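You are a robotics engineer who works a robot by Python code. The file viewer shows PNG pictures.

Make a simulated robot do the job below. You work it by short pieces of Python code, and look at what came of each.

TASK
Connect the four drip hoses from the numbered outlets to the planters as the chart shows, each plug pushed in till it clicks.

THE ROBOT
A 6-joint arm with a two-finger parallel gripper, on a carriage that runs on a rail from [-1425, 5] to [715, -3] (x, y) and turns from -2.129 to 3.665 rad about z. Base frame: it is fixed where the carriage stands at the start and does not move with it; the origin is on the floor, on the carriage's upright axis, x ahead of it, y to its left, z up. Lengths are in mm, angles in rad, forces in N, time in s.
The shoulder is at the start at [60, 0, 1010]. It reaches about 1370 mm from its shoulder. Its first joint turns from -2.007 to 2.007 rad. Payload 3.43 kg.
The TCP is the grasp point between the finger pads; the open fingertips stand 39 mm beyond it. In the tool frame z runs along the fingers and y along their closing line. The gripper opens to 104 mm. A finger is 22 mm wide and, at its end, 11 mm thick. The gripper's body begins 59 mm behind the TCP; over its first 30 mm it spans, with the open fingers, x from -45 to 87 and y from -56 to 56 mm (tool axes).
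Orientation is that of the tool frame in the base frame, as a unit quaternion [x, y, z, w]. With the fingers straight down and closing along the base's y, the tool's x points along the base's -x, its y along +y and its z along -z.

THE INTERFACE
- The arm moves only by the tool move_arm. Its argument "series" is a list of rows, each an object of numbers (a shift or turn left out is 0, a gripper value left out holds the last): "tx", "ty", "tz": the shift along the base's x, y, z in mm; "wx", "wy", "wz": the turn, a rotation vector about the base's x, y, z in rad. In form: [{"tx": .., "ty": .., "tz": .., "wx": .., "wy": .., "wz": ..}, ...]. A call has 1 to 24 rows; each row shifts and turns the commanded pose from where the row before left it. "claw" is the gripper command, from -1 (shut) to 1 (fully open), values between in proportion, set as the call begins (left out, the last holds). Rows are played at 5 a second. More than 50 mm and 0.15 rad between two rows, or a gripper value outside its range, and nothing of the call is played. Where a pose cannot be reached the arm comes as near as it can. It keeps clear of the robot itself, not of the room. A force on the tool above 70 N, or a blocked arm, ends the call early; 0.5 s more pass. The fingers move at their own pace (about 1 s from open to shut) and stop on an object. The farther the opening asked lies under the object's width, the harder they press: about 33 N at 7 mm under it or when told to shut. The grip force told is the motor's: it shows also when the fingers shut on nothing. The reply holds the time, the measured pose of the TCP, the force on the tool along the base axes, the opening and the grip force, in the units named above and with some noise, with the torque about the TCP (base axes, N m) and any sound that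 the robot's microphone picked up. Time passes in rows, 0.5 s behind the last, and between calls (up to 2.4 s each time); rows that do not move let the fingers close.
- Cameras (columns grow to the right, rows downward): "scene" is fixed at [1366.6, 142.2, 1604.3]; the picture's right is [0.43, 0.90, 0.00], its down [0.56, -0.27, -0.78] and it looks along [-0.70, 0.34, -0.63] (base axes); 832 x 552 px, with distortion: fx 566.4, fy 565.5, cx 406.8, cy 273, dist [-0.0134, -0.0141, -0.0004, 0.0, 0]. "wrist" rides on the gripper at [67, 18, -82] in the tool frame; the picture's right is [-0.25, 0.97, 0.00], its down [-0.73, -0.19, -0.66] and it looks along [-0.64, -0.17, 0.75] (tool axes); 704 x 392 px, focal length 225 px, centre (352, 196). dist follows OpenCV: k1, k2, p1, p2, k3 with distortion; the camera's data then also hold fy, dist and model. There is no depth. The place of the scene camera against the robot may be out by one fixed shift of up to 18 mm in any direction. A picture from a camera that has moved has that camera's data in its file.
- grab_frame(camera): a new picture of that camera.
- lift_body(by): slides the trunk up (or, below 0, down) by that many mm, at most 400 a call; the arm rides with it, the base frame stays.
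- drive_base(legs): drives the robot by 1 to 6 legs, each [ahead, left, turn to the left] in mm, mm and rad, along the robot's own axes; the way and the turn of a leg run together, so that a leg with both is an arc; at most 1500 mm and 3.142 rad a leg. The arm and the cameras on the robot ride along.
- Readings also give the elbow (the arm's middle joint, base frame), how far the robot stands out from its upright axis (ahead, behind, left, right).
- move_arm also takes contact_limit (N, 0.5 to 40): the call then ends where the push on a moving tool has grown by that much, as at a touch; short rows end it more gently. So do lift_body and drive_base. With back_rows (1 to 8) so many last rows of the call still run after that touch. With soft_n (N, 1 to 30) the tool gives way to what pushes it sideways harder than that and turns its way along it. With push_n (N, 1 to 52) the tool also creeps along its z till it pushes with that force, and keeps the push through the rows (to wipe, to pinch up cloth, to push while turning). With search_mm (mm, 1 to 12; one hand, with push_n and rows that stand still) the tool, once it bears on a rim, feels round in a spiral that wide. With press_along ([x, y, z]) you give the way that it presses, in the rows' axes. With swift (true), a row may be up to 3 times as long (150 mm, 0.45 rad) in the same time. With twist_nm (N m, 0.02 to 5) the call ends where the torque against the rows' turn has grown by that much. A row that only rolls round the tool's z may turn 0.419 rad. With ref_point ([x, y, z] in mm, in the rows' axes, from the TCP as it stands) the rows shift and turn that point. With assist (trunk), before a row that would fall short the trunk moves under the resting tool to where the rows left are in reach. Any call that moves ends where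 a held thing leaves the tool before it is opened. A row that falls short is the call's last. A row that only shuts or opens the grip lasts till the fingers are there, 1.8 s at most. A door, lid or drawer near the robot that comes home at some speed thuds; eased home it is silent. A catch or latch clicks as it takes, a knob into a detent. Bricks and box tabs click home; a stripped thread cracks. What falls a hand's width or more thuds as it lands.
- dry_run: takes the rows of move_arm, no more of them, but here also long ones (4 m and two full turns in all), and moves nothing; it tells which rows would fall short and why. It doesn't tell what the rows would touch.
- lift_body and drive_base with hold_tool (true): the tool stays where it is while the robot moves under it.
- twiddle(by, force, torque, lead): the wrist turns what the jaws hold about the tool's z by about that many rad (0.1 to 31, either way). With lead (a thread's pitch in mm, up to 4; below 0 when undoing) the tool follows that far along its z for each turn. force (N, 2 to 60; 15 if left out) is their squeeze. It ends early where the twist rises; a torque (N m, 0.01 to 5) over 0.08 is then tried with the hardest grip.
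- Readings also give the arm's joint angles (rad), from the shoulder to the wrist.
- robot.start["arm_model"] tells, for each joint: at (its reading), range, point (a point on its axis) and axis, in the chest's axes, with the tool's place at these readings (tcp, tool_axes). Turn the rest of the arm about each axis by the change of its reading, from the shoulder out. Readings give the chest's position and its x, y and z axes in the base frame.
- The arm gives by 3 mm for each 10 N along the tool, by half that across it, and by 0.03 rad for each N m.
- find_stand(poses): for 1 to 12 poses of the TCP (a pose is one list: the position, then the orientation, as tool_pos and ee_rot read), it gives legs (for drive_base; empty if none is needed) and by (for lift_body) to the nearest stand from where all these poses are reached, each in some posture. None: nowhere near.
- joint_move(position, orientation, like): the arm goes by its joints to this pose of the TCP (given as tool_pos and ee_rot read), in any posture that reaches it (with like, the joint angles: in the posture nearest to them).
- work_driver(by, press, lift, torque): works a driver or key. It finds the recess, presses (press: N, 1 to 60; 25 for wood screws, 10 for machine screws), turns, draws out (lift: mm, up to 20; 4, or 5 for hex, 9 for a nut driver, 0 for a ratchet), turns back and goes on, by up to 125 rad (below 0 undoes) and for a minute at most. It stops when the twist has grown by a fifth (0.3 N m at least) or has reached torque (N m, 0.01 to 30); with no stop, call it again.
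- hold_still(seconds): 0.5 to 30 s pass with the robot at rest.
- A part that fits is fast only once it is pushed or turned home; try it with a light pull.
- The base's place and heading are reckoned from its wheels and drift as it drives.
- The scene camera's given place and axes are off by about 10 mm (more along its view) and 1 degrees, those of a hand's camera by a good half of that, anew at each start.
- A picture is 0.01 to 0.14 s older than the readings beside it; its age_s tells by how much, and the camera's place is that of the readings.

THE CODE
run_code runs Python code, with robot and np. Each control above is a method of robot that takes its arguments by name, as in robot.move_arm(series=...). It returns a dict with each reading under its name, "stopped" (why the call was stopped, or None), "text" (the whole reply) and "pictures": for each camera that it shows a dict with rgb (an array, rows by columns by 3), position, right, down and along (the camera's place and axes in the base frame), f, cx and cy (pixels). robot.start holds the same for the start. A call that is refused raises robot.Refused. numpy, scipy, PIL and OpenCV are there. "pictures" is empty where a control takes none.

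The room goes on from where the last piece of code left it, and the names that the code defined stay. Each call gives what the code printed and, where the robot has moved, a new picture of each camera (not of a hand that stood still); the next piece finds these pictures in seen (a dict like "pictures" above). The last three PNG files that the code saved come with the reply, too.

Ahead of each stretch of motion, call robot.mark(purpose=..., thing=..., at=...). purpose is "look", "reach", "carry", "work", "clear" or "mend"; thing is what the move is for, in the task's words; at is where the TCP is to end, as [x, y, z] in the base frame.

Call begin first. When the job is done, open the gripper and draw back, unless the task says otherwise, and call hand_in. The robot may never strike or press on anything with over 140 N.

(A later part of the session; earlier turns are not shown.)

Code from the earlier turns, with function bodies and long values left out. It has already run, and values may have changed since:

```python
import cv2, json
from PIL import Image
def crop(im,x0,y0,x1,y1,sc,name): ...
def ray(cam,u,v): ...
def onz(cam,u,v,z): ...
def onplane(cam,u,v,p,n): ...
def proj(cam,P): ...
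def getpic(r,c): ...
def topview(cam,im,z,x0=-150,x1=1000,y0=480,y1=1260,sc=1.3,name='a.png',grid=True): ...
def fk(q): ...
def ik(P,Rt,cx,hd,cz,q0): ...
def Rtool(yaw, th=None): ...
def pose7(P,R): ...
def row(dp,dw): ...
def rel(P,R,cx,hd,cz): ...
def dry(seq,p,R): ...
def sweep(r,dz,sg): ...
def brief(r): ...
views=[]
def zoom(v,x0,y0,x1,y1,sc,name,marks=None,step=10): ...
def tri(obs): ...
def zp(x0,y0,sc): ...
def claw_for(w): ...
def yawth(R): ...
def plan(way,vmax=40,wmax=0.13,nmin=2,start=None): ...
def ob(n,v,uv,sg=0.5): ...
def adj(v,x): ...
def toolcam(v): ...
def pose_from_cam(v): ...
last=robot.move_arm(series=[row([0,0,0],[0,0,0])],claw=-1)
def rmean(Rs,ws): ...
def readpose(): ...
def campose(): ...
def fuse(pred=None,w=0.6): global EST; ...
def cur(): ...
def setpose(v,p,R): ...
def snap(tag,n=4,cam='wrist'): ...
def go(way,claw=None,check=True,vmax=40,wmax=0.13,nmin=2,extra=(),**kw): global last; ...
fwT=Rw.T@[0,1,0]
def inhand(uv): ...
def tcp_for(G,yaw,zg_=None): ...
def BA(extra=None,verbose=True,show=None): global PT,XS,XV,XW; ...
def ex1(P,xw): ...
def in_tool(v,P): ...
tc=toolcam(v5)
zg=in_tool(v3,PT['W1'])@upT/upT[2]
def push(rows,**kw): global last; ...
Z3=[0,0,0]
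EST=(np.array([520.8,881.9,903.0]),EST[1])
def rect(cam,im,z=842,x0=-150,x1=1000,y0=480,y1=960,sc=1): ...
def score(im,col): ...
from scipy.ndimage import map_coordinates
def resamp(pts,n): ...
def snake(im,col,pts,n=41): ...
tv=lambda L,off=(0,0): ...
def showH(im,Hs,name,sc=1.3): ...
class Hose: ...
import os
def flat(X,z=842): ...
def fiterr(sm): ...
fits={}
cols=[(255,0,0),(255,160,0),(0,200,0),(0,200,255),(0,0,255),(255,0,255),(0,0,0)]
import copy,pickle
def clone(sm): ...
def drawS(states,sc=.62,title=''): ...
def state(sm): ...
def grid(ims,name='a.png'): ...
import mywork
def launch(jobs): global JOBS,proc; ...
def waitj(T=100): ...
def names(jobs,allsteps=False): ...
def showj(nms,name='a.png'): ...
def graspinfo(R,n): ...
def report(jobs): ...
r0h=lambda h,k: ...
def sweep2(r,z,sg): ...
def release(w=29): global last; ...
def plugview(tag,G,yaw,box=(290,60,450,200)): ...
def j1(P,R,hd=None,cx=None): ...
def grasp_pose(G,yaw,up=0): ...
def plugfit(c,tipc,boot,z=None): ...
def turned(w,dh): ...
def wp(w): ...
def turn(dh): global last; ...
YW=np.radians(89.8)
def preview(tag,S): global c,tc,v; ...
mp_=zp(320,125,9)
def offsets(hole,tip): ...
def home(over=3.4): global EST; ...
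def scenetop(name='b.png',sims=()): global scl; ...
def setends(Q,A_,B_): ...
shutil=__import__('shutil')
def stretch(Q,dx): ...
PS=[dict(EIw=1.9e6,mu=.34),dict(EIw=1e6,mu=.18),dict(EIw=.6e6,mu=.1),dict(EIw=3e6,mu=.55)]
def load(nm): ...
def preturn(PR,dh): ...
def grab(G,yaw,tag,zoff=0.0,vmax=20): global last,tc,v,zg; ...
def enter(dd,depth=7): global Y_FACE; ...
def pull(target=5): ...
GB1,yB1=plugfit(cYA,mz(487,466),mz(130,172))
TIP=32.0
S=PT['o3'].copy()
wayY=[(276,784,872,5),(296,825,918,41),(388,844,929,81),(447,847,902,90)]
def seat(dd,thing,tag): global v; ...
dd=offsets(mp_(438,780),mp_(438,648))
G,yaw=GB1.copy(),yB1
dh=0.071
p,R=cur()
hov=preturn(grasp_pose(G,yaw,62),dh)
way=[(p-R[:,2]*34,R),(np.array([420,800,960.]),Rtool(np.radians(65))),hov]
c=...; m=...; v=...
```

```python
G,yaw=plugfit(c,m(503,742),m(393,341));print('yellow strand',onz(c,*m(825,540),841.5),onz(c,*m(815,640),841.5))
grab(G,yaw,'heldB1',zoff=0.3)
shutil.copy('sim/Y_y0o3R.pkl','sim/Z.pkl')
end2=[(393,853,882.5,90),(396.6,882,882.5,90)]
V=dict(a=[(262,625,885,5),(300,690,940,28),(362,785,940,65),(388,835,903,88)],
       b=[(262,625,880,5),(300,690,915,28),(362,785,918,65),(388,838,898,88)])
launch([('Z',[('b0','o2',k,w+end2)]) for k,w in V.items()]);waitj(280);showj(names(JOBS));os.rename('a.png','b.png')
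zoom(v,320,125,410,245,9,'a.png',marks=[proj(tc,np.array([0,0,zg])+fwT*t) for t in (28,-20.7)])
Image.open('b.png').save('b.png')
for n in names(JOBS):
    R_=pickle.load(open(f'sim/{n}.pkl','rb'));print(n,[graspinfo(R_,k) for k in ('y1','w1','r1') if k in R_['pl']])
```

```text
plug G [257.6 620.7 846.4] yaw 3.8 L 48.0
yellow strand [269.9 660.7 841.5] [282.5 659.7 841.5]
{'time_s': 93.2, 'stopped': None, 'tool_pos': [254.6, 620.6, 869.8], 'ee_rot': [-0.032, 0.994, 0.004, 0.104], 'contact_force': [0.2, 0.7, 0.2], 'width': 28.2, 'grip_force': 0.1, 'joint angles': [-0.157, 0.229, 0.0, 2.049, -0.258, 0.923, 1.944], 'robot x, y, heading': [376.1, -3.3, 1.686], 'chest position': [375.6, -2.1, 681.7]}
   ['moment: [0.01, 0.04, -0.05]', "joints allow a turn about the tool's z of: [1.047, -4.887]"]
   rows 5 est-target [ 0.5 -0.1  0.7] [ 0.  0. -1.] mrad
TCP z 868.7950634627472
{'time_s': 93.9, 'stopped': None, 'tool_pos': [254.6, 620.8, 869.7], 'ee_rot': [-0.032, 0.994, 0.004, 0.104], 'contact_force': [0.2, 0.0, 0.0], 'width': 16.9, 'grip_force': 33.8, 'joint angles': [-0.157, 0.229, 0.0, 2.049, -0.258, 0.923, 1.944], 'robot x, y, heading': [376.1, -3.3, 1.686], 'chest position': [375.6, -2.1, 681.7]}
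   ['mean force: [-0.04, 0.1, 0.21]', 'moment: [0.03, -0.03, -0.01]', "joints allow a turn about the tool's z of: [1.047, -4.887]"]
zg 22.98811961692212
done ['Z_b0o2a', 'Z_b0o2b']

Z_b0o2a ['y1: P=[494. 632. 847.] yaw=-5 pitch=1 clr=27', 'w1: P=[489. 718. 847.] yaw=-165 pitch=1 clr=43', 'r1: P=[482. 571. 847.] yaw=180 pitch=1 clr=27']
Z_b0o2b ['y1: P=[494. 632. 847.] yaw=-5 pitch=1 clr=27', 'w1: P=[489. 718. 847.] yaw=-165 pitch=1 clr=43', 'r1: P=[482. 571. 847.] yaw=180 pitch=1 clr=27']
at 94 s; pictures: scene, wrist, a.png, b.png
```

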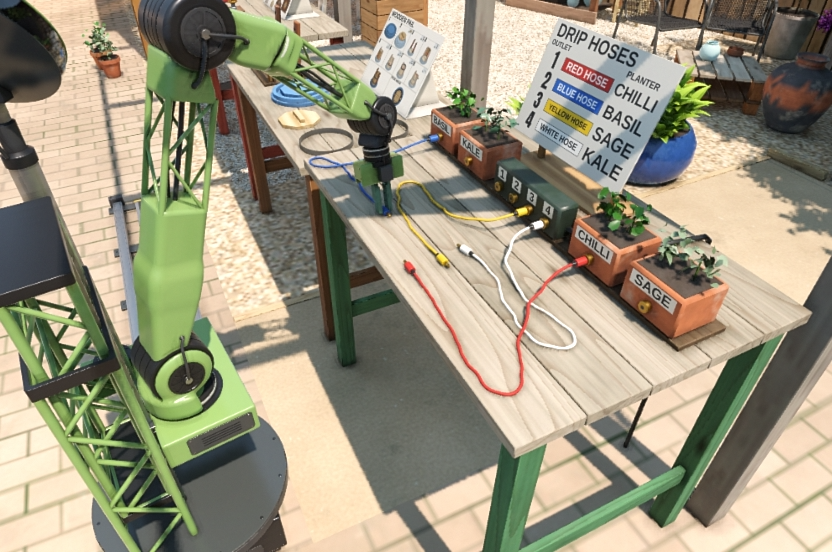

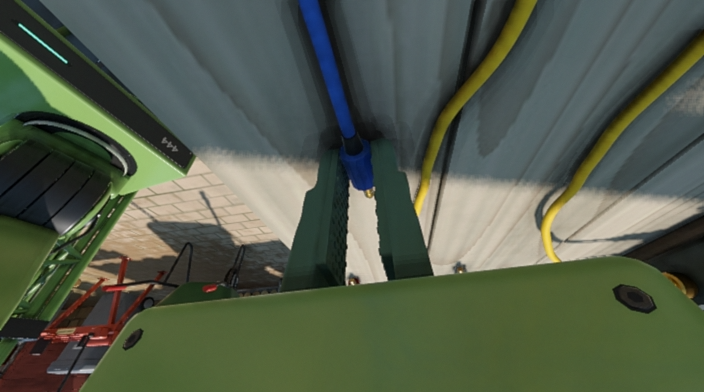

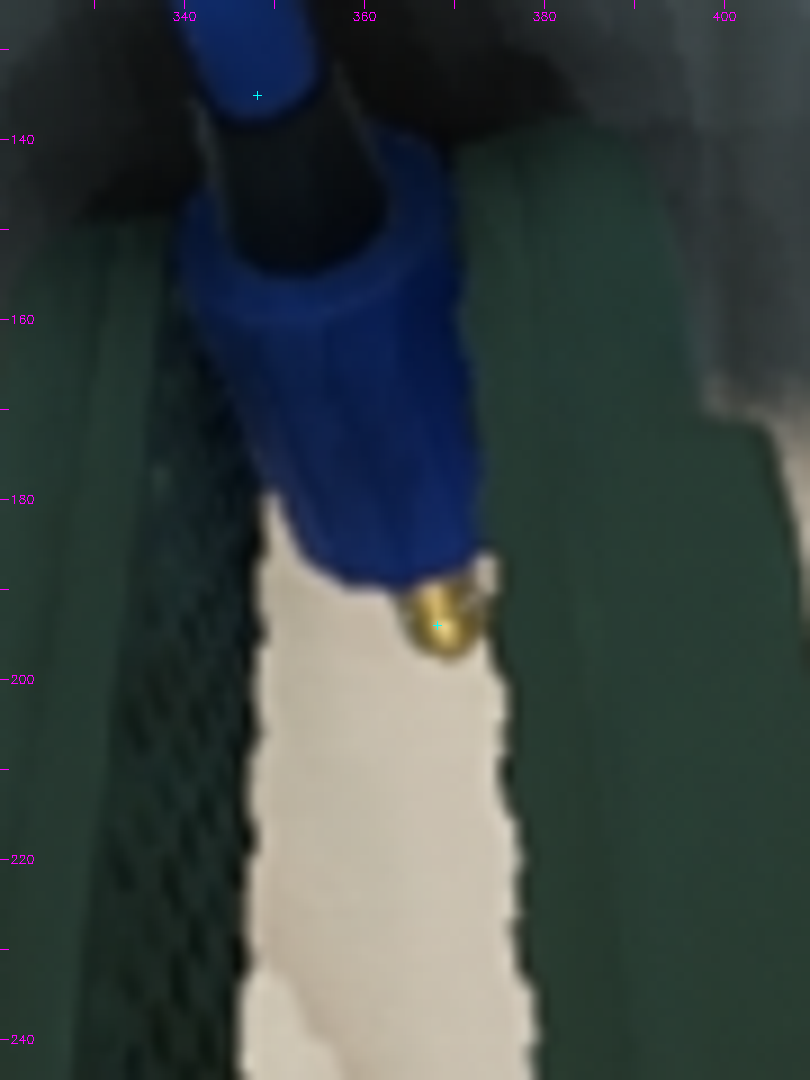

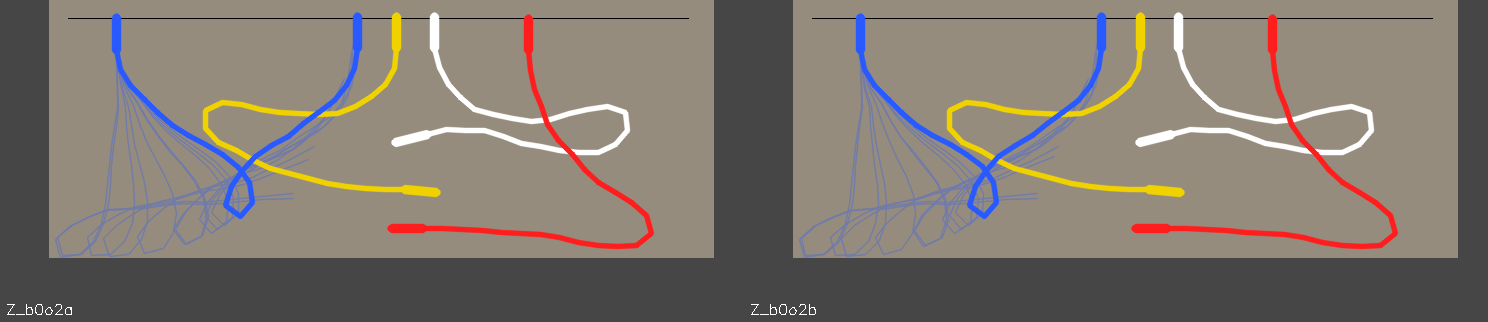

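```python
print(inhand(mp_(442,620)));TIP=31.0;S=PT['o2'].copy()
robot.mark(purpose='carry',thing='blue hose plug to outlet 2',at=[396.6,878.5,904.7])
wayB=[(262,625,880,5),(300,690,920,28),(362,785,922,65),(388,838,899,88)]
print([j1(*wp(w)) for w in wayB])
if go([wp(w) for w in wayB]+[tcp_for(S-[3.5,TIP+13,0],YW)]): preview('pre2',S)
scenetop(sims=pickle.load(open('sim/Z_b0o2b.pkl','rb'))['fin'].values());
```

```text
(array([-27. ,   0.5,  28.7]), array([-0.5, 27.6, -0. ]))
[-0.155, -0.067, 0.075, 0.139]
{'time_s': 97.2, 'stopped': None, 'tool_pos': [391.5, 848.7, 903.7], 'ee_rot': [-0.702, 0.704, 0.073, 0.077], 'contact_force': [-0.5, 0.1, -0.4], 'width': 16.9, 'grip_force': 32.8, 'joint angles': [0.15, 0.415, 0.0, 1.656, 0.002, 0.857, -0.03], 'robot x, y, heading': [376.1, -3.3, 1.686], 'chest position': [375.6, -2.2, 681.8]}
   ['moment: [0.03, 0.02, 0.0]', "joints allow a turn about the tool's z of: [2.967, -2.967]"]
   rows 14 est-target [-0.6 -0.2 -0.3] [ 1. -2. -0.] mrad
at 98 s; pictures: scene, wrist, a.png, b.png
```

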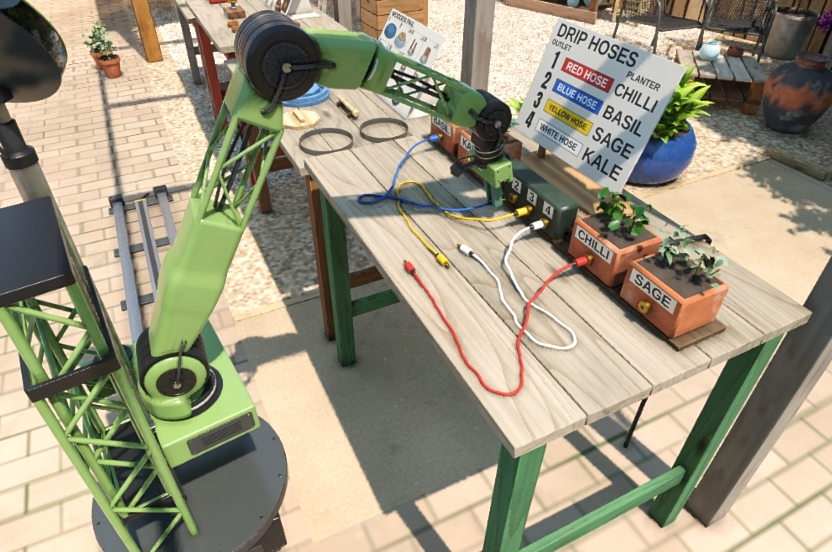

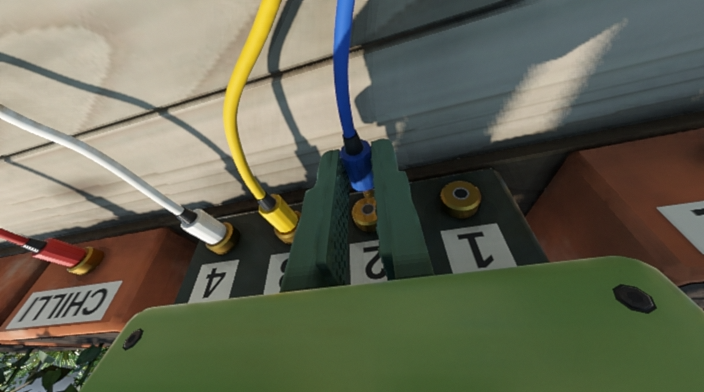

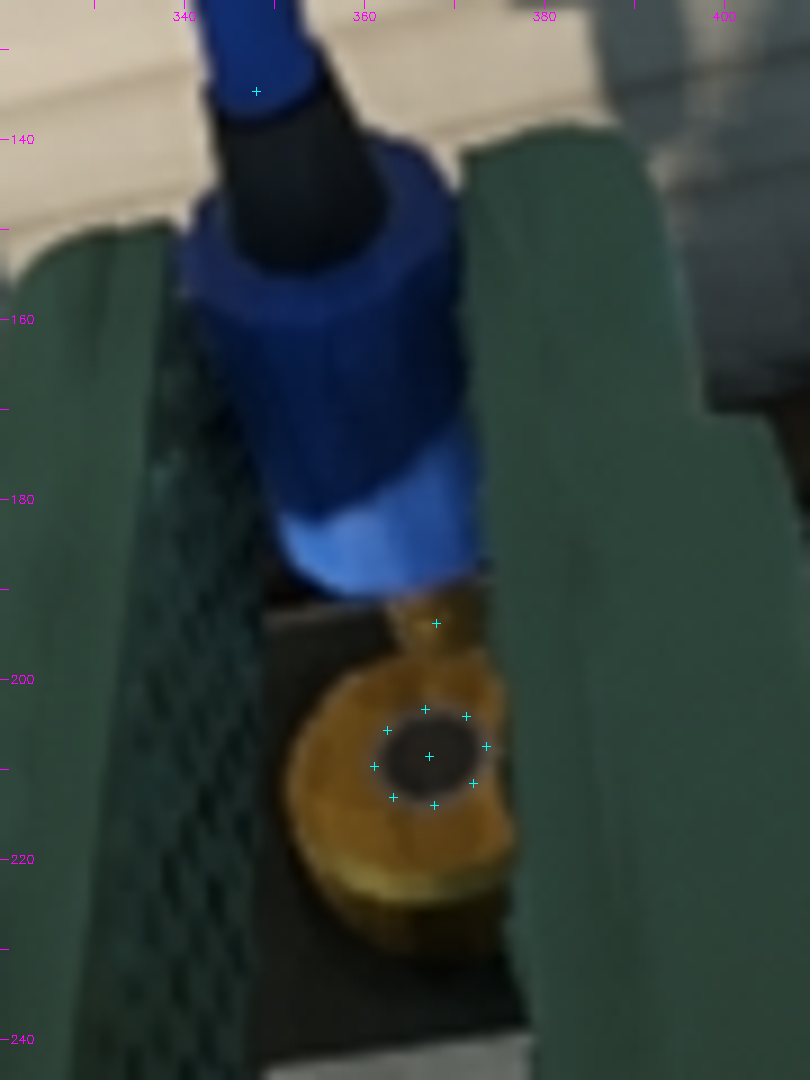

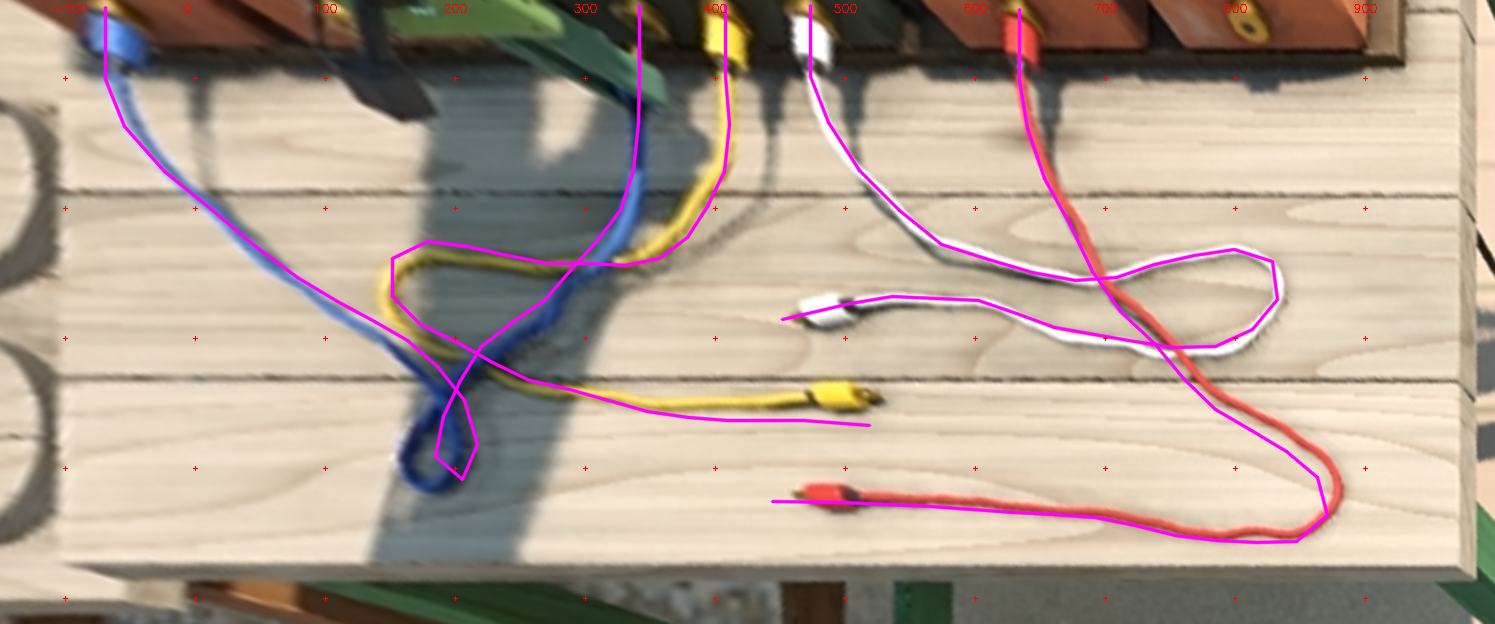

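```python
dd=offsets(mp_(430,755),mp_(438,627))+[0,0.5,-0.4]
print(seat(dd,'blue hose plug into outlet 2','home2'))
imN=scenetop();
```

```text
hole [396.5 897.9 882.2] tip centre [392.6 882.1 881.9] shift [ 3.9 12.6  0.3]
{'time_s': 99.7, 'stopped': "stopped in row 7: the force on the tool changed by as much as was asked; the commanded pose now lies on the row's line, as far along as the tool got", 'tool_pos': [396.7, 866.1, 904.2], 'ee_rot': [-0.702, 0.704, 0.074, 0.078], 'contact_force': [-1.9, -0.6, 3.9], 'width': 16.9, 'grip_force': 32.7, 'joint angles': [0.155, 0.436, 0.0, 1.618, 0.003, 0.869, -0.037], 'robot x, y, heading': [376.1, -3.3, 1.686], 'chest position': [375.6, -2.2, 681.7]}
   ['moment: [0.09, 0.0, 0.04]', "joints allow a turn about the tool's z of: [2.967, -2.967]", "stopped in row 7: the force on the tool changed by as much as was asked; the commanded pose now lies on the row's line, as far along as the tool got"]
   est [396.4 866.  904.1] moved [ 3.9 16.9 -0.3]
False
at 100 s; pictures: scene, wrist, a.png, b.png
```

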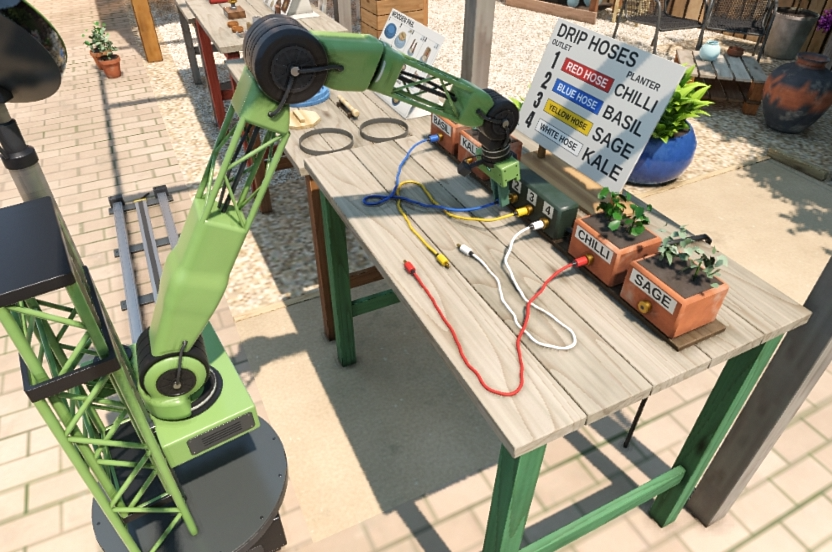

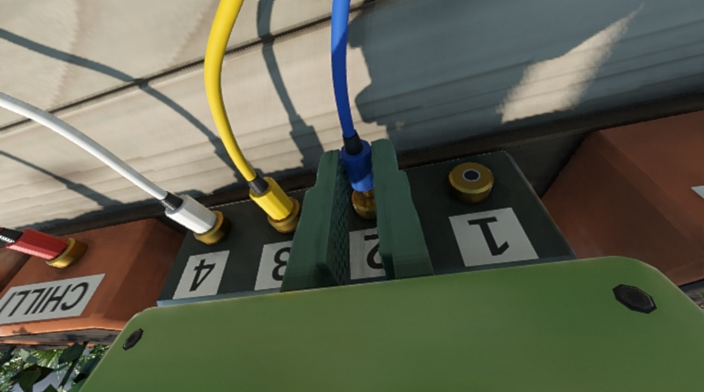

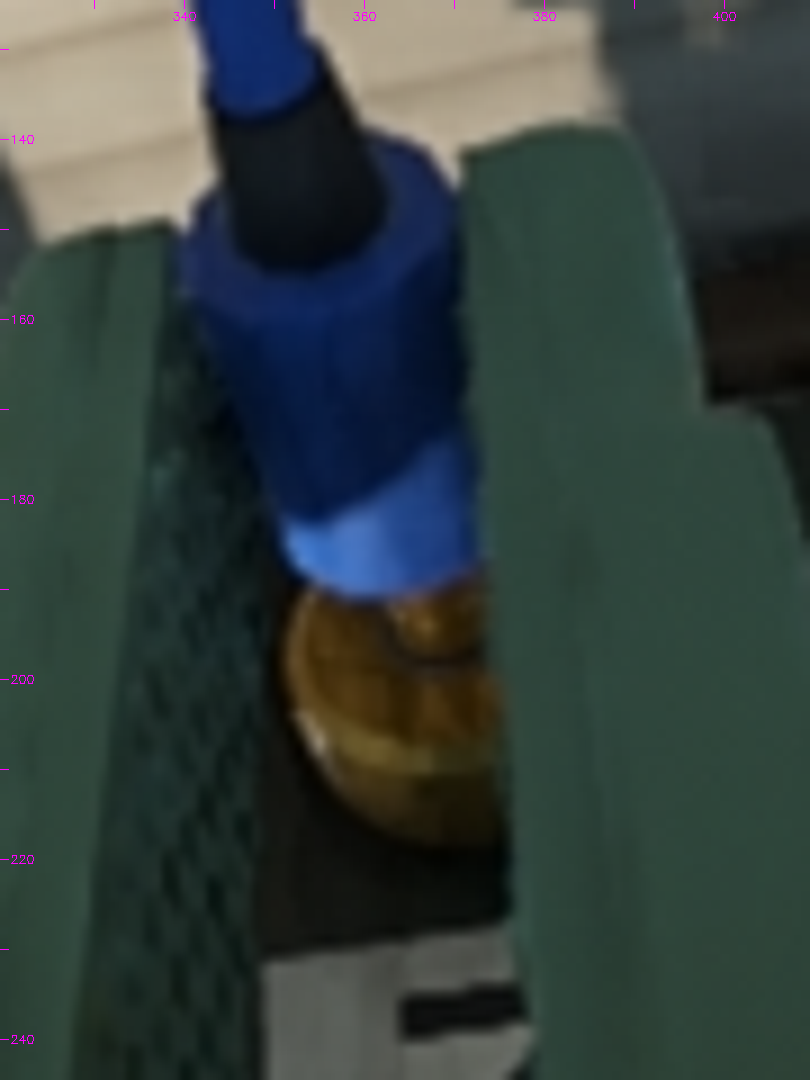

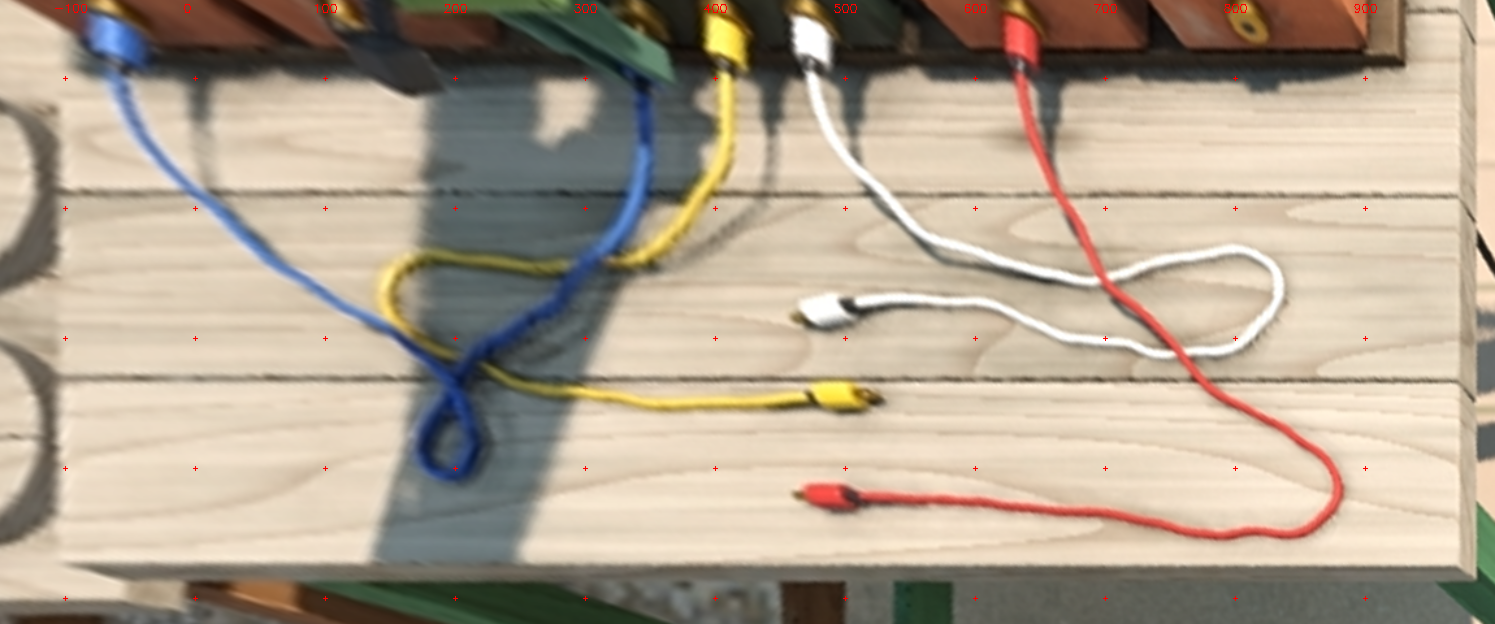

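```python
push([row([-0.4,0.3,1.2],Z3)]+[row([0,1.6,0],Z3)]*2,contact_limit=11)
ok=False
if not last['stopped'] and np.abs(last['contact_force']).max()<7:
    ok=home(3.2)
    if ok: pull()
v=snap('home2b');zoom(v,320,125,410,245,9,'a.png');print(ok)
imN=scenetop();
```

```text
{'time_s': 100.8, 'stopped': None, 'tool_pos': [397.7, 870.5, 905.2], 'ee_rot': [-0.702, 0.704, 0.073, 0.074], 'contact_force': [-1.4, -3.3, 2.3], 'width': 16.9, 'grip_force': 33.0, 'joint angles': [0.157, 0.443, 0.0, 1.604, 0.009, 0.885, -0.04], 'robot x, y, heading': [376.1, -3.3, 1.686], 'chest position': [375.6, -2.2, 681.7]}
   ['moment: [0.04, 0.0, 0.0]', "joints allow a turn about the tool's z of: [2.967, -2.967]"]
   est [396.4 869.7 905. ] moved [0.1 3.8 0.9]
{'time_s': 102.5, 'stopped': None, 'tool_pos': [396.3, 879.7, 905.9], 'ee_rot': [-0.702, 0.705, 0.07, 0.071], 'contact_force': [1.8, -14.6, -1.3], 'width': 16.9, 'grip_force': 32.7, 'joint angles': [0.155, 0.459, 0.0, 1.574, 0.005, 0.909, -0.035], 'robot x, y, heading': [376.2, -3.3, 1.686], 'chest position': [375.7, -2.3, 681.7]}
   ['moment: [-0.3, -0.05, -0.06]', "joints allow a turn about the tool's z of: [2.967, -2.967]", 'heard: snap']
   est [396.5 881.  905.7] moved [ 0.  11.3  0.6]
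{'time_s': 103.4, 'stopped': None, 'tool_pos': [396.3, 879.4, 905.5], 'ee_rot': [-0.702, 0.705, 0.074, 0.074], 'contact_force': [1.9, 3.7, 0.2], 'width': 16.9, 'grip_force': 33.2, 'joint angles': [0.155, 0.456, 0.0, 1.583, 0.007, 0.894, -0.035], 'robot x, y, heading': [376.1, -3.3, 1.686], 'chest position': [375.6, -2.0, 681.7]}
   ['mean force: [1.94, 4.32, -0.5]', 'moment: [0.07, -0.02, -0.09]', "joints allow a turn about the tool's z of: [2.967, -2.967]"]
   est [396.3 878.1 905.5] moved [ 0.1 -4.  -0.1]
True
at 103 s; pictures: scene, wrist, a.png, b.png
```

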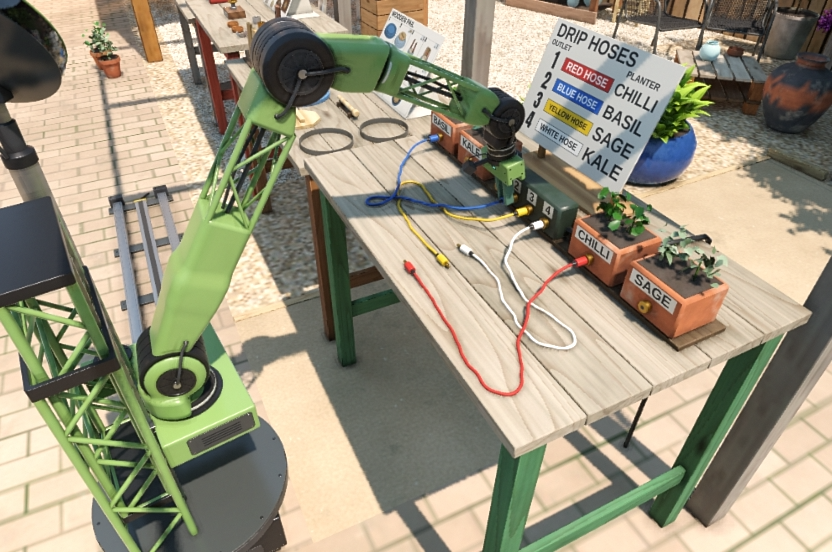

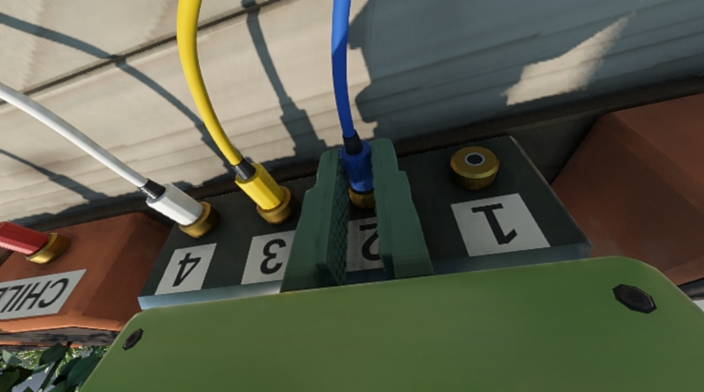

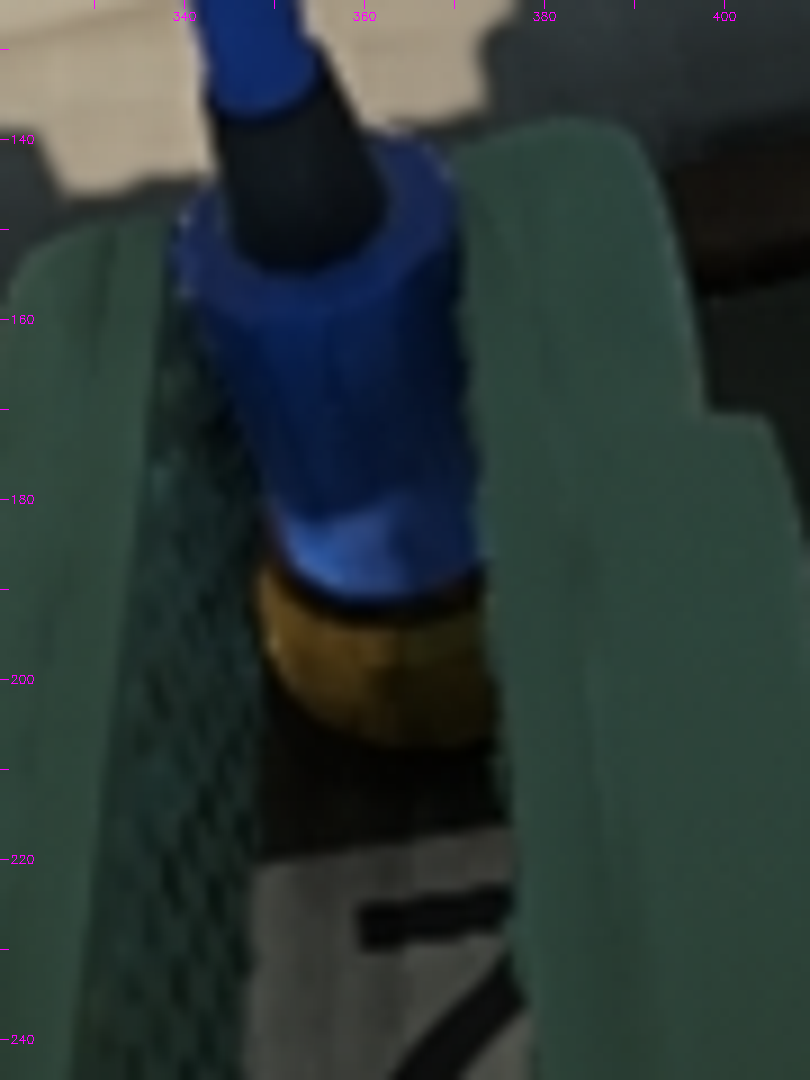

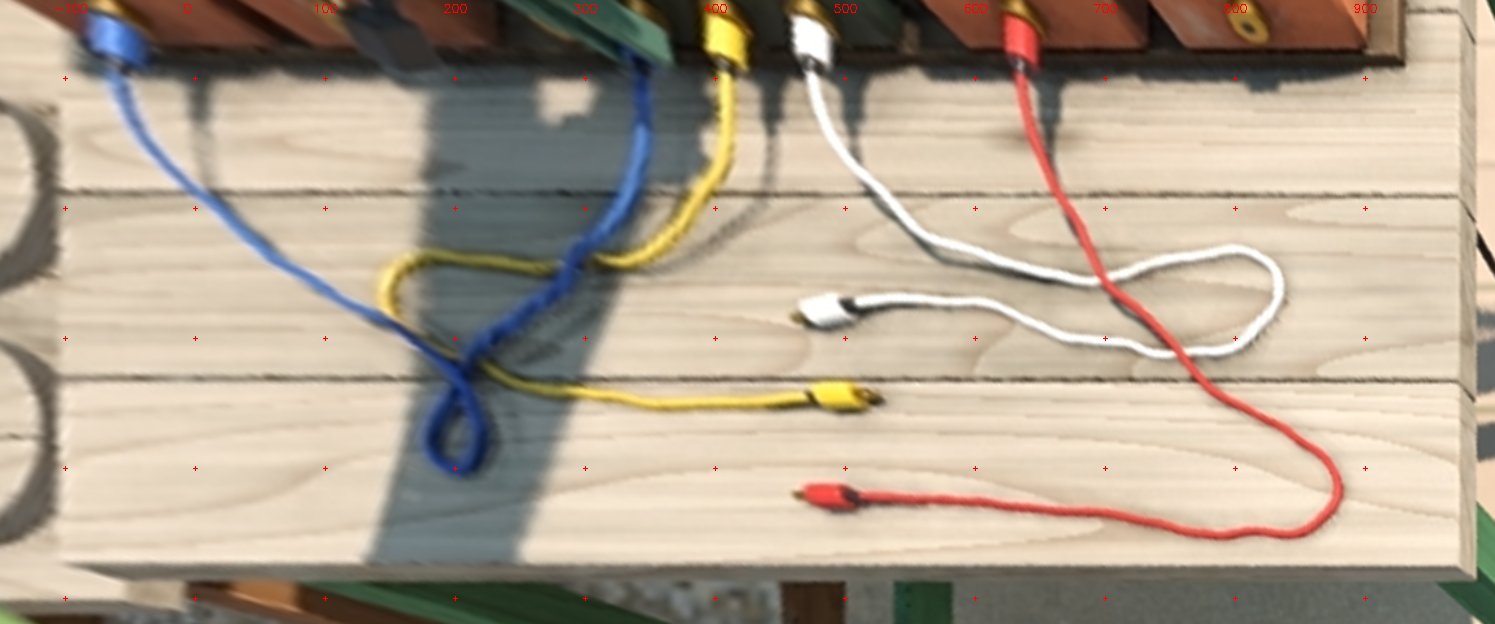

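```python
sm,R_=load('Z_b0o2b')
for n_,w_ in (('y1',(497,654,846.7,0)),('r1',(497,577,846.7,178)),('w1',(494,719,846.7,193))):
    sm.move(n_,[w_]);sm.d.eq_active[sm.m.equality(n_).id]=0
sm.run(1);print([sm.plug(k)[:2] for k in ('y1','r1','w1')])
for i,par in enumerate(PS): pickle.dump(dict(H=R_['H'],par=par,st=mywork.getst(sm)),open(f'sim/A{i}.pkl','wb'))
scenetop('c.png',state(sm).values())
HDW=1.505
def wpath(h,y2):
    A=[(486,721,846+.5*h,190),(410,745+(y2-795)*.4,846+h,162),(292,y2,846+h,120)]
    Bt=turned(A[-1],.135)
    return A,A+[Bt,(181,822,882+.4*(h-36),96),(178,853,882.5,90),(181.7,882,882.5,90)]
for h,y2 in ((200,795),):
    A,_=wpath(h,y2);print([j1(*wp(w),hd=HDW) for w in [(494,719,846,193)]+A],_[3],j1(*wp((178,853,882,90)),hd=HDW+.135))
launch([(f'A{i}',[('w1','KALE',f'{h}_{y2}',wpath(h,y2)[1])]) for h,y2 in ((150,800),(200,795),(250,795)) for i in (0,1)]);waitj(280);showj(names(JOBS))
for n in names(JOBS):
    R_=pickle.load(open(f'sim/{n}.pkl','rb'));print(n,[graspinfo(R_,k) for k in ('y1','r1')])
```

```text
[(array([497.2, 653.7, 846.6]), np.float64(-0.05371343044200741)), (array([496.9, 577.1, 846.6]), np.float64(177.31614900588383)), (array([494. , 718.9, 846.6]), np.float64(-165.18470971097324))]
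[0.171, 0.161, 0.049, -0.156] (np.float64(185.49217083844317), np.float64(776.4966109698104), 1046, np.float64(127.73493023426612)) -0.185
done ['A0_w1KALE150_800', 'A1_w1KALE150_800', 'A0_w1KALE200_795', 'A1_w1KALE200_795', 'A0_w1KALE250_795', 'A1_w1KALE250_795']

A0_w1KALE150_800 ['y1: P=[497. 654. 847.] yaw=-0 pitch=2 clr=36', 'r1: P=[471. 585. 847.] yaw=177 pitch=1 clr=36']
A1_w1KALE150_800 ['y1: P=[481. 706. 847.] yaw=31 pitch=5 clr=-4', 'r1: P=[618. 582. 427.] yaw=96 pitch=-82 clr=-4']
A0_w1KALE200_795 ['y1: P=[497. 654. 847.] yaw=-0 pitch=2 clr=35', 'r1: P=[477. 586. 847.] yaw=177 pitch=1 clr=35']
A1_w1KALE200_795 ['y1: P=[493. 684. 847.] yaw=17 pitch=4 clr=-4', 'r1: P=[447. 611. 847.] yaw=170 pitch=2 clr=-4']
A0_w1KALE250_795 ['y1: P=[497. 653. 847.] yaw=-0 pitch=1 clr=39', 'r1: P=[487. 580. 847.] yaw=176 pitch=1 clr=39']
A1_w1KALE250_795 ['y1: P=[490. 692. 847.] yaw=21 pitch=4 clr=-4', 'r1: P=[443. 617. 847.] yaw=170 pitch=3 clr=-4']
at 103 s; pictures: c.png, a.png
```

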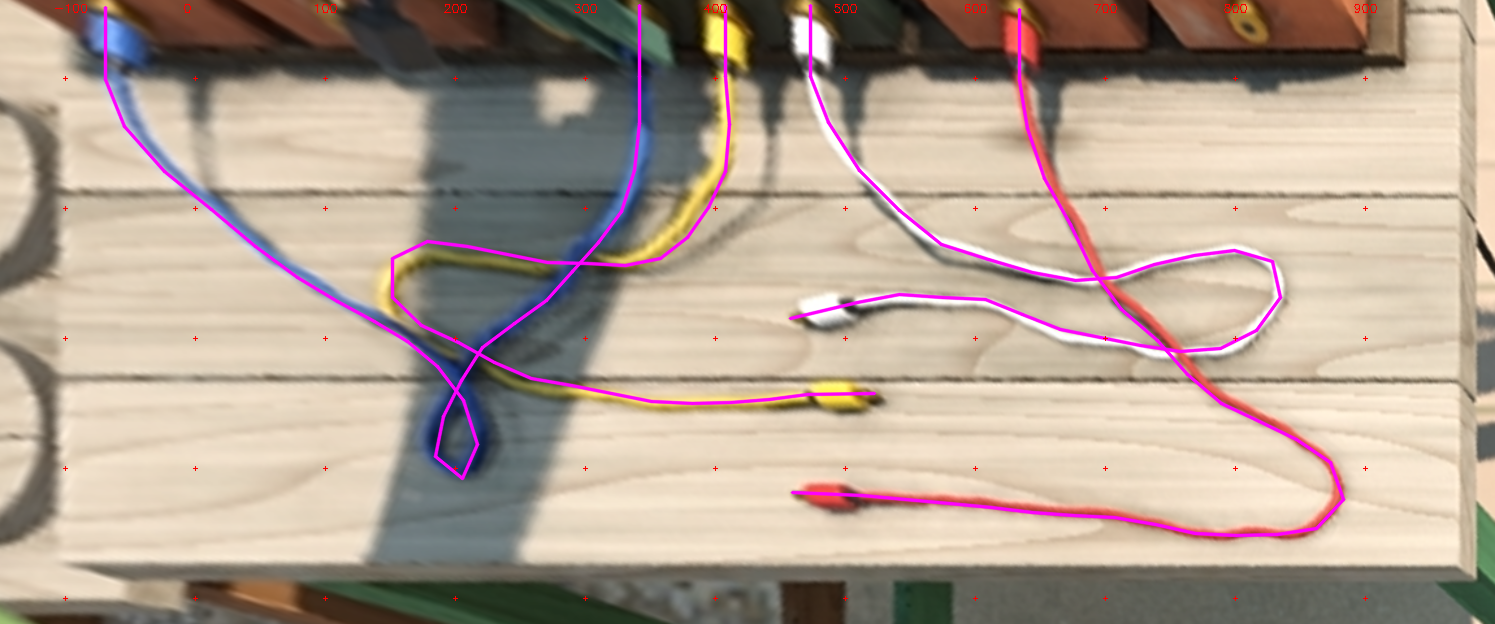

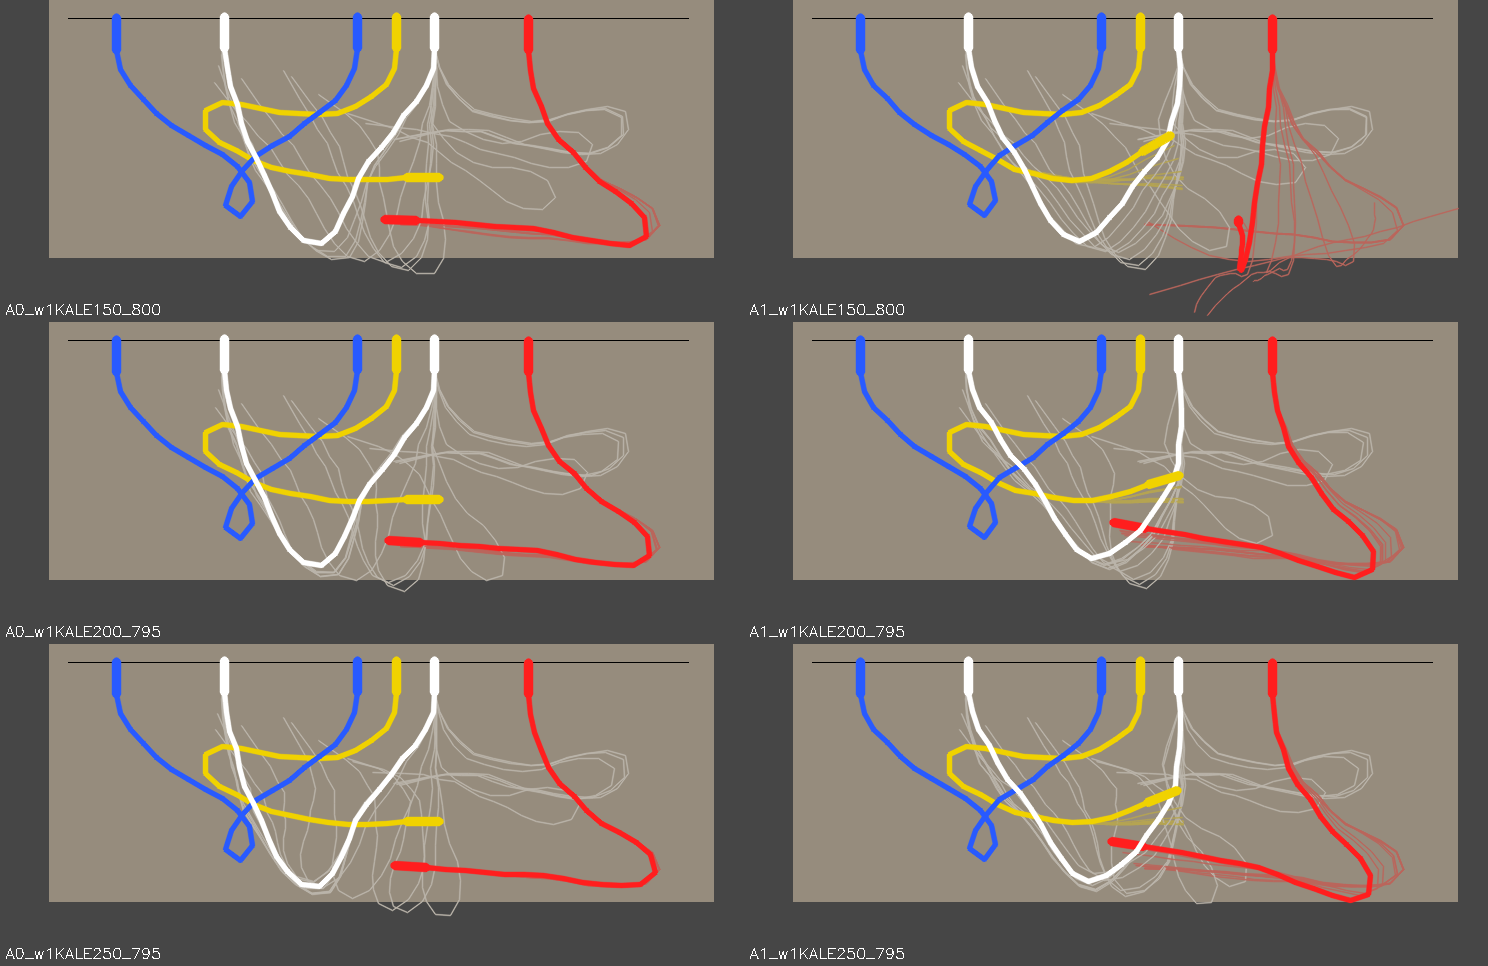

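```python
def wpath2(h):
    A=[(492,722,846+.6*h,190),(440,745,846+h,168),(292,790,846+h,120)]
    Bt=turned(A[-1],.135)
    return A+[Bt,(181,815,882+.4*(h-36),96),(178,853,882.5,90),(181.7,882,882.5,90)]
J=[(f'A{i}',[('w1','KALE',f'hi{h}',wpath2(h))]) for h in (330,420) for i in (0,1)]
J+=[(f'A{i}',[('r1','o1',140),('y1','SAGE',280)]) for i in (0,1)]
launch(J);waitj(290)
```

```text
done ['A0_w1KALEhi330', 'A1_w1KALEhi330', 'A0_w1KALEhi420', 'A1_w1KALEhi420', 'A0_r1o1140_y1SAGE280', 'A1_r1o1140_y1SAGE280']
at 103 s; pictures: none, as the robot has not moved
```

```python
waitj(200);showj(names(JOBS,True))
for n in names(JOBS,True):
    R_=pickle.load(open(f'sim/{n}.pkl','rb'));print(n,[graspinfo(R_,k) for k in ('y1','r1','w1') if k not in n])
```

```text
done ['A0_w1KALEhi330', 'A1_w1KALEhi330', 'A0_w1KALEhi420', 'A1_w1KALEhi420', 'A0_r1o1140_y1SAGE280', 'A1_r1o1140_y1SAGE280']

A0_w1KALEhi330 ['y1: P=[498. 653. 847.] yaw=-0 pitch=2 clr=42', 'r1: P=[497. 577. 847.] yaw=177 pitch=1 clr=42']
A1_w1KALEhi330 ['y1: P=[474. 780. 847.] yaw=35 pitch=1 clr=-4', 'r1: P=[496. 577. 847.] yaw=177 pitch=1 clr=45']
A0_w1KALEhi420 ['y1: P=[498. 653. 847.] yaw=-0 pitch=2 clr=42', 'r1: P=[497. 577. 847.] yaw=177 pitch=1 clr=42']
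A1_w1KALEhi420 ['y1: P=[498. 653. 847.] yaw=-0 pitch=2 clr=41', 'r1: P=[497. 577. 847.] yaw=177 pitch=1 clr=41']
A0_r1o1140 ['y1: P=[497. 654. 847.] yaw=-1 pitch=3 clr=28', 'w1: P=[494. 719. 847.] yaw=-165 pitch=1 clr=29']
A0_r1o1140_y1SAGE280 ['w1: P=[495. 721. 847.] yaw=-166 pitch=1 clr=-1']
A1_r1o1140 ['y1: P=[497. 654. 847.] yaw=-1 pitch=4 clr=28', 'w1: P=[494. 719. 847.] yaw=-165 pitch=1 clr=29']
A1_r1o1140_y1SAGE280 ['w1: P=[503. 723. 847.] yaw=-160 pitch=5 clr=-0']
at 103 s; pictures: a.png
```

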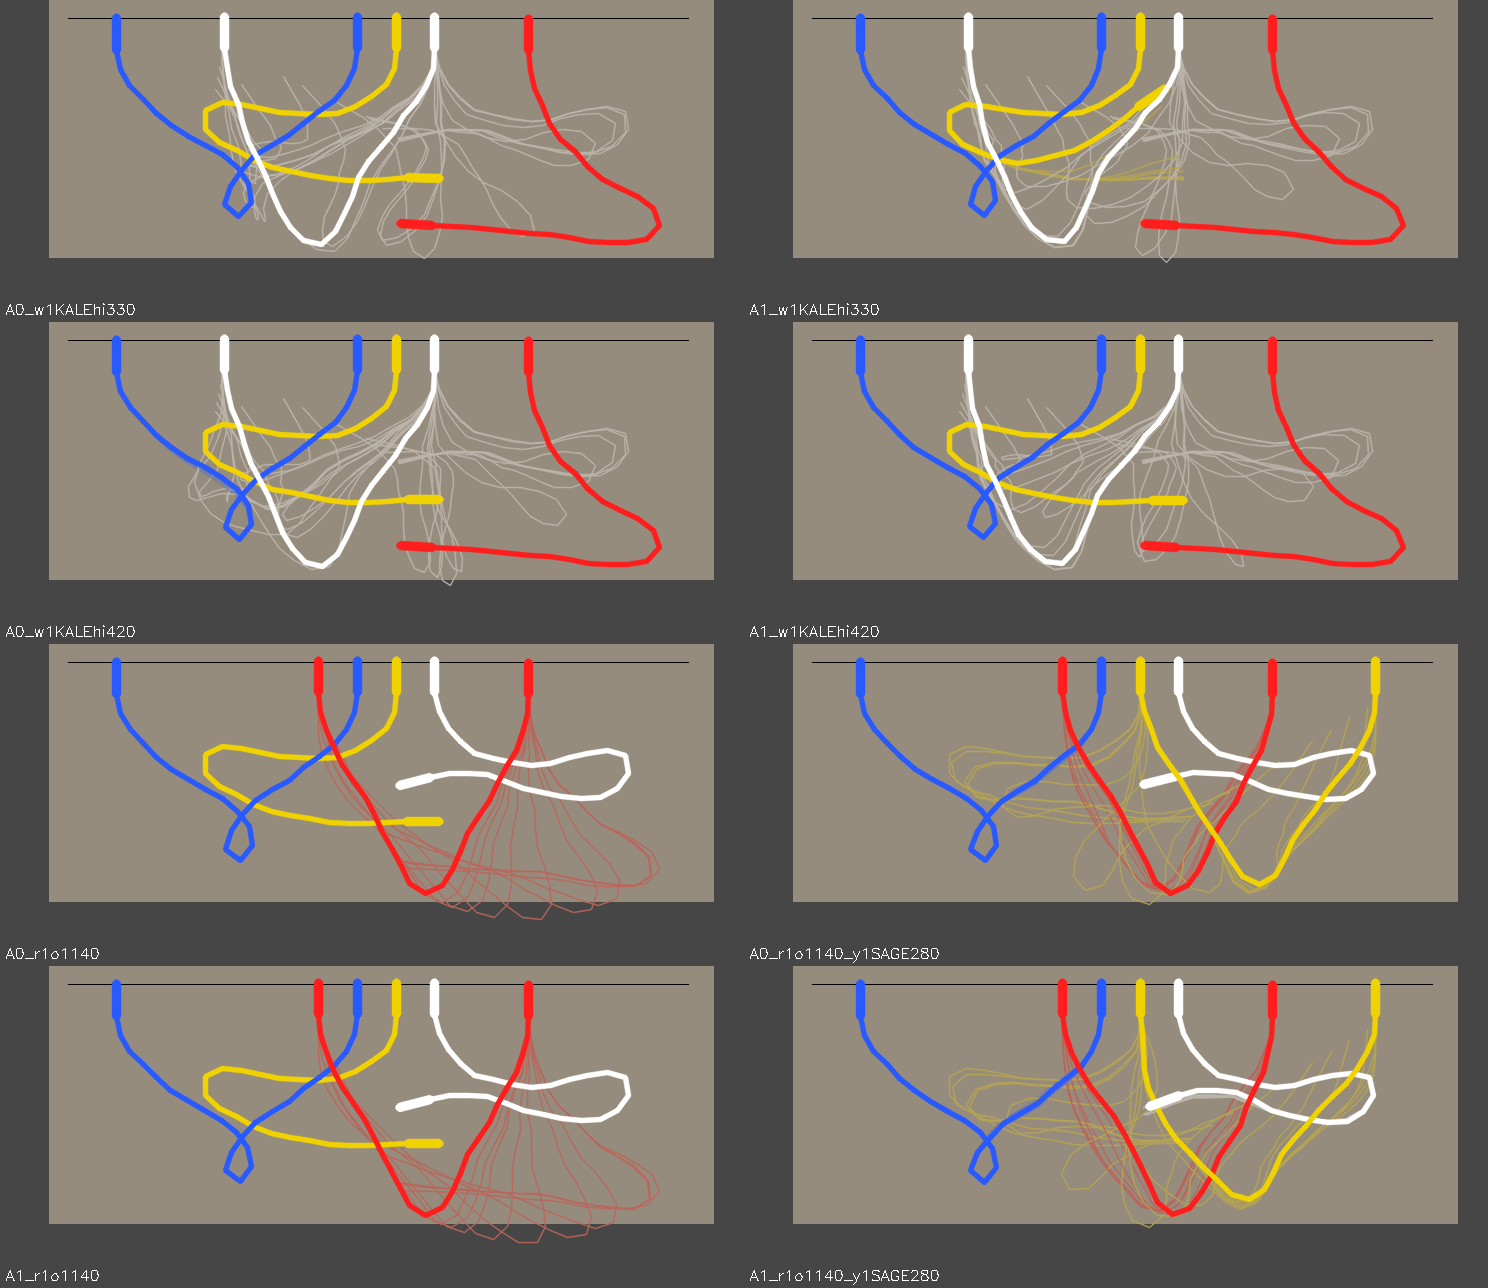

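```python
vp=[w for w in views if w['tag']=='pre3'][0];cp=adj(vp,XW)
zoom(vp,0,0,310,260,4,'a.png')
o=np.array(Image.open('a.png'))
Xs={}
for (k,sm_),c_ in zip(list(fits.items())[:5],cols):
    X=sm_.nodes('w')[:10];Xs[k]=X;uv=proj(cp,X);cv2.polylines(o,[((uv+.5)*4).astype(np.int32)],False,c_,1,cv2.LINE_AA);print(k,X[1:,2]-841.5)
Image.fromarray(o).save('a.png')
wpts=np.array([(262,200),(240,177),(220,158),(200,139),(180,125),(160,114),(140,105),(120,95),(100,83),(80,70),(60,57),(40,46),(20,39),(2,36)],float)
g=vp['rgb'].astype(float).mean(2);g=cv2.GaussianBlur(vp['rgb'][...,2].astype(float),(0,0),2.0)
for q in wpts:
    ys=np.arange(q[1]-8,q[1]+8,.25);q[1]=ys[map_coordinates(g,[ys,np.full_like(ys,q[0])],order=1).argmax()]
Hs=snake(imN,'w',tv([(812,80),(822,120),(850,165),(885,205),(925,238),(1000,260),(1070,278)],(0,0))+[0,-300],41)
Hs3=np.c_[resamp(Hs,400),np.full(400,842.)]
for q in wpts:
    o_,d_=ray(cp,*q);best=None
    for z in np.arange(838,890,.25):
        P=o_+d_*(z-o_[2])/d_[2];e=np.linalg.norm(Hs3[:,:2]-flat(P[None]),axis=1).min()
        if best is None or e<best[0]: best=(e,P)
    print(q,best[1]-[0,0,841.5],round(best[0],1))
```

```text
(600000.0, 0.1) [41.  34.8 23.4 12.4  4.1  0.8 -0.  -0.  -0. ]
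(1000000.0, 0.18) [41.  35.9 26.  15.9  7.6  3.   0.6 -0.  -0. ]
(1700000.0, 0.3) [41.  36.8 28.2 19.2 11.2  6.1  2.4  0.4 -0. ]
(3000000.0, 0.55) [41.  37.4 30.  21.9 14.3  9.   4.5  1.4 -0. ]
(5000000.0, 1.0) [41.  37.9 31.3 24.1 17.2 12.1  7.4  3.7  1.5]
[262. 198.] [520.9 863.3  40.2] 4.3
[240. 182.] [524.4 846.1  40. ] 0.4
[220. 162.] [526.7 831.4  37.2] 0.3
[200. 145.] [530.6 820.4  34.5] 0.2
[180. 130.] [535.3 811.5  31.8] 0.2
[160. 118.] [540.5 804.3  29.8] 0.1
[140. 109.] [547.1 798.8  27.8] 0.3
[120.  99.] [552.9 793.1  25.8] 0.3
[100.  88.] [558.2 787.4  23.8] 0.1
[80. 75.] [562.6 781.3  21.5] 0.1
[60. 63.] [567.1 775.8  19.5] 0.2
[40. 52.] [571.5 770.7  18. ] 0.2
[20. 43.] [590.  766.5   5.8] 0.1
[ 2. 39.] [583.7 763.5  14.8] 0.4
at 103 s; pictures: a.png
```

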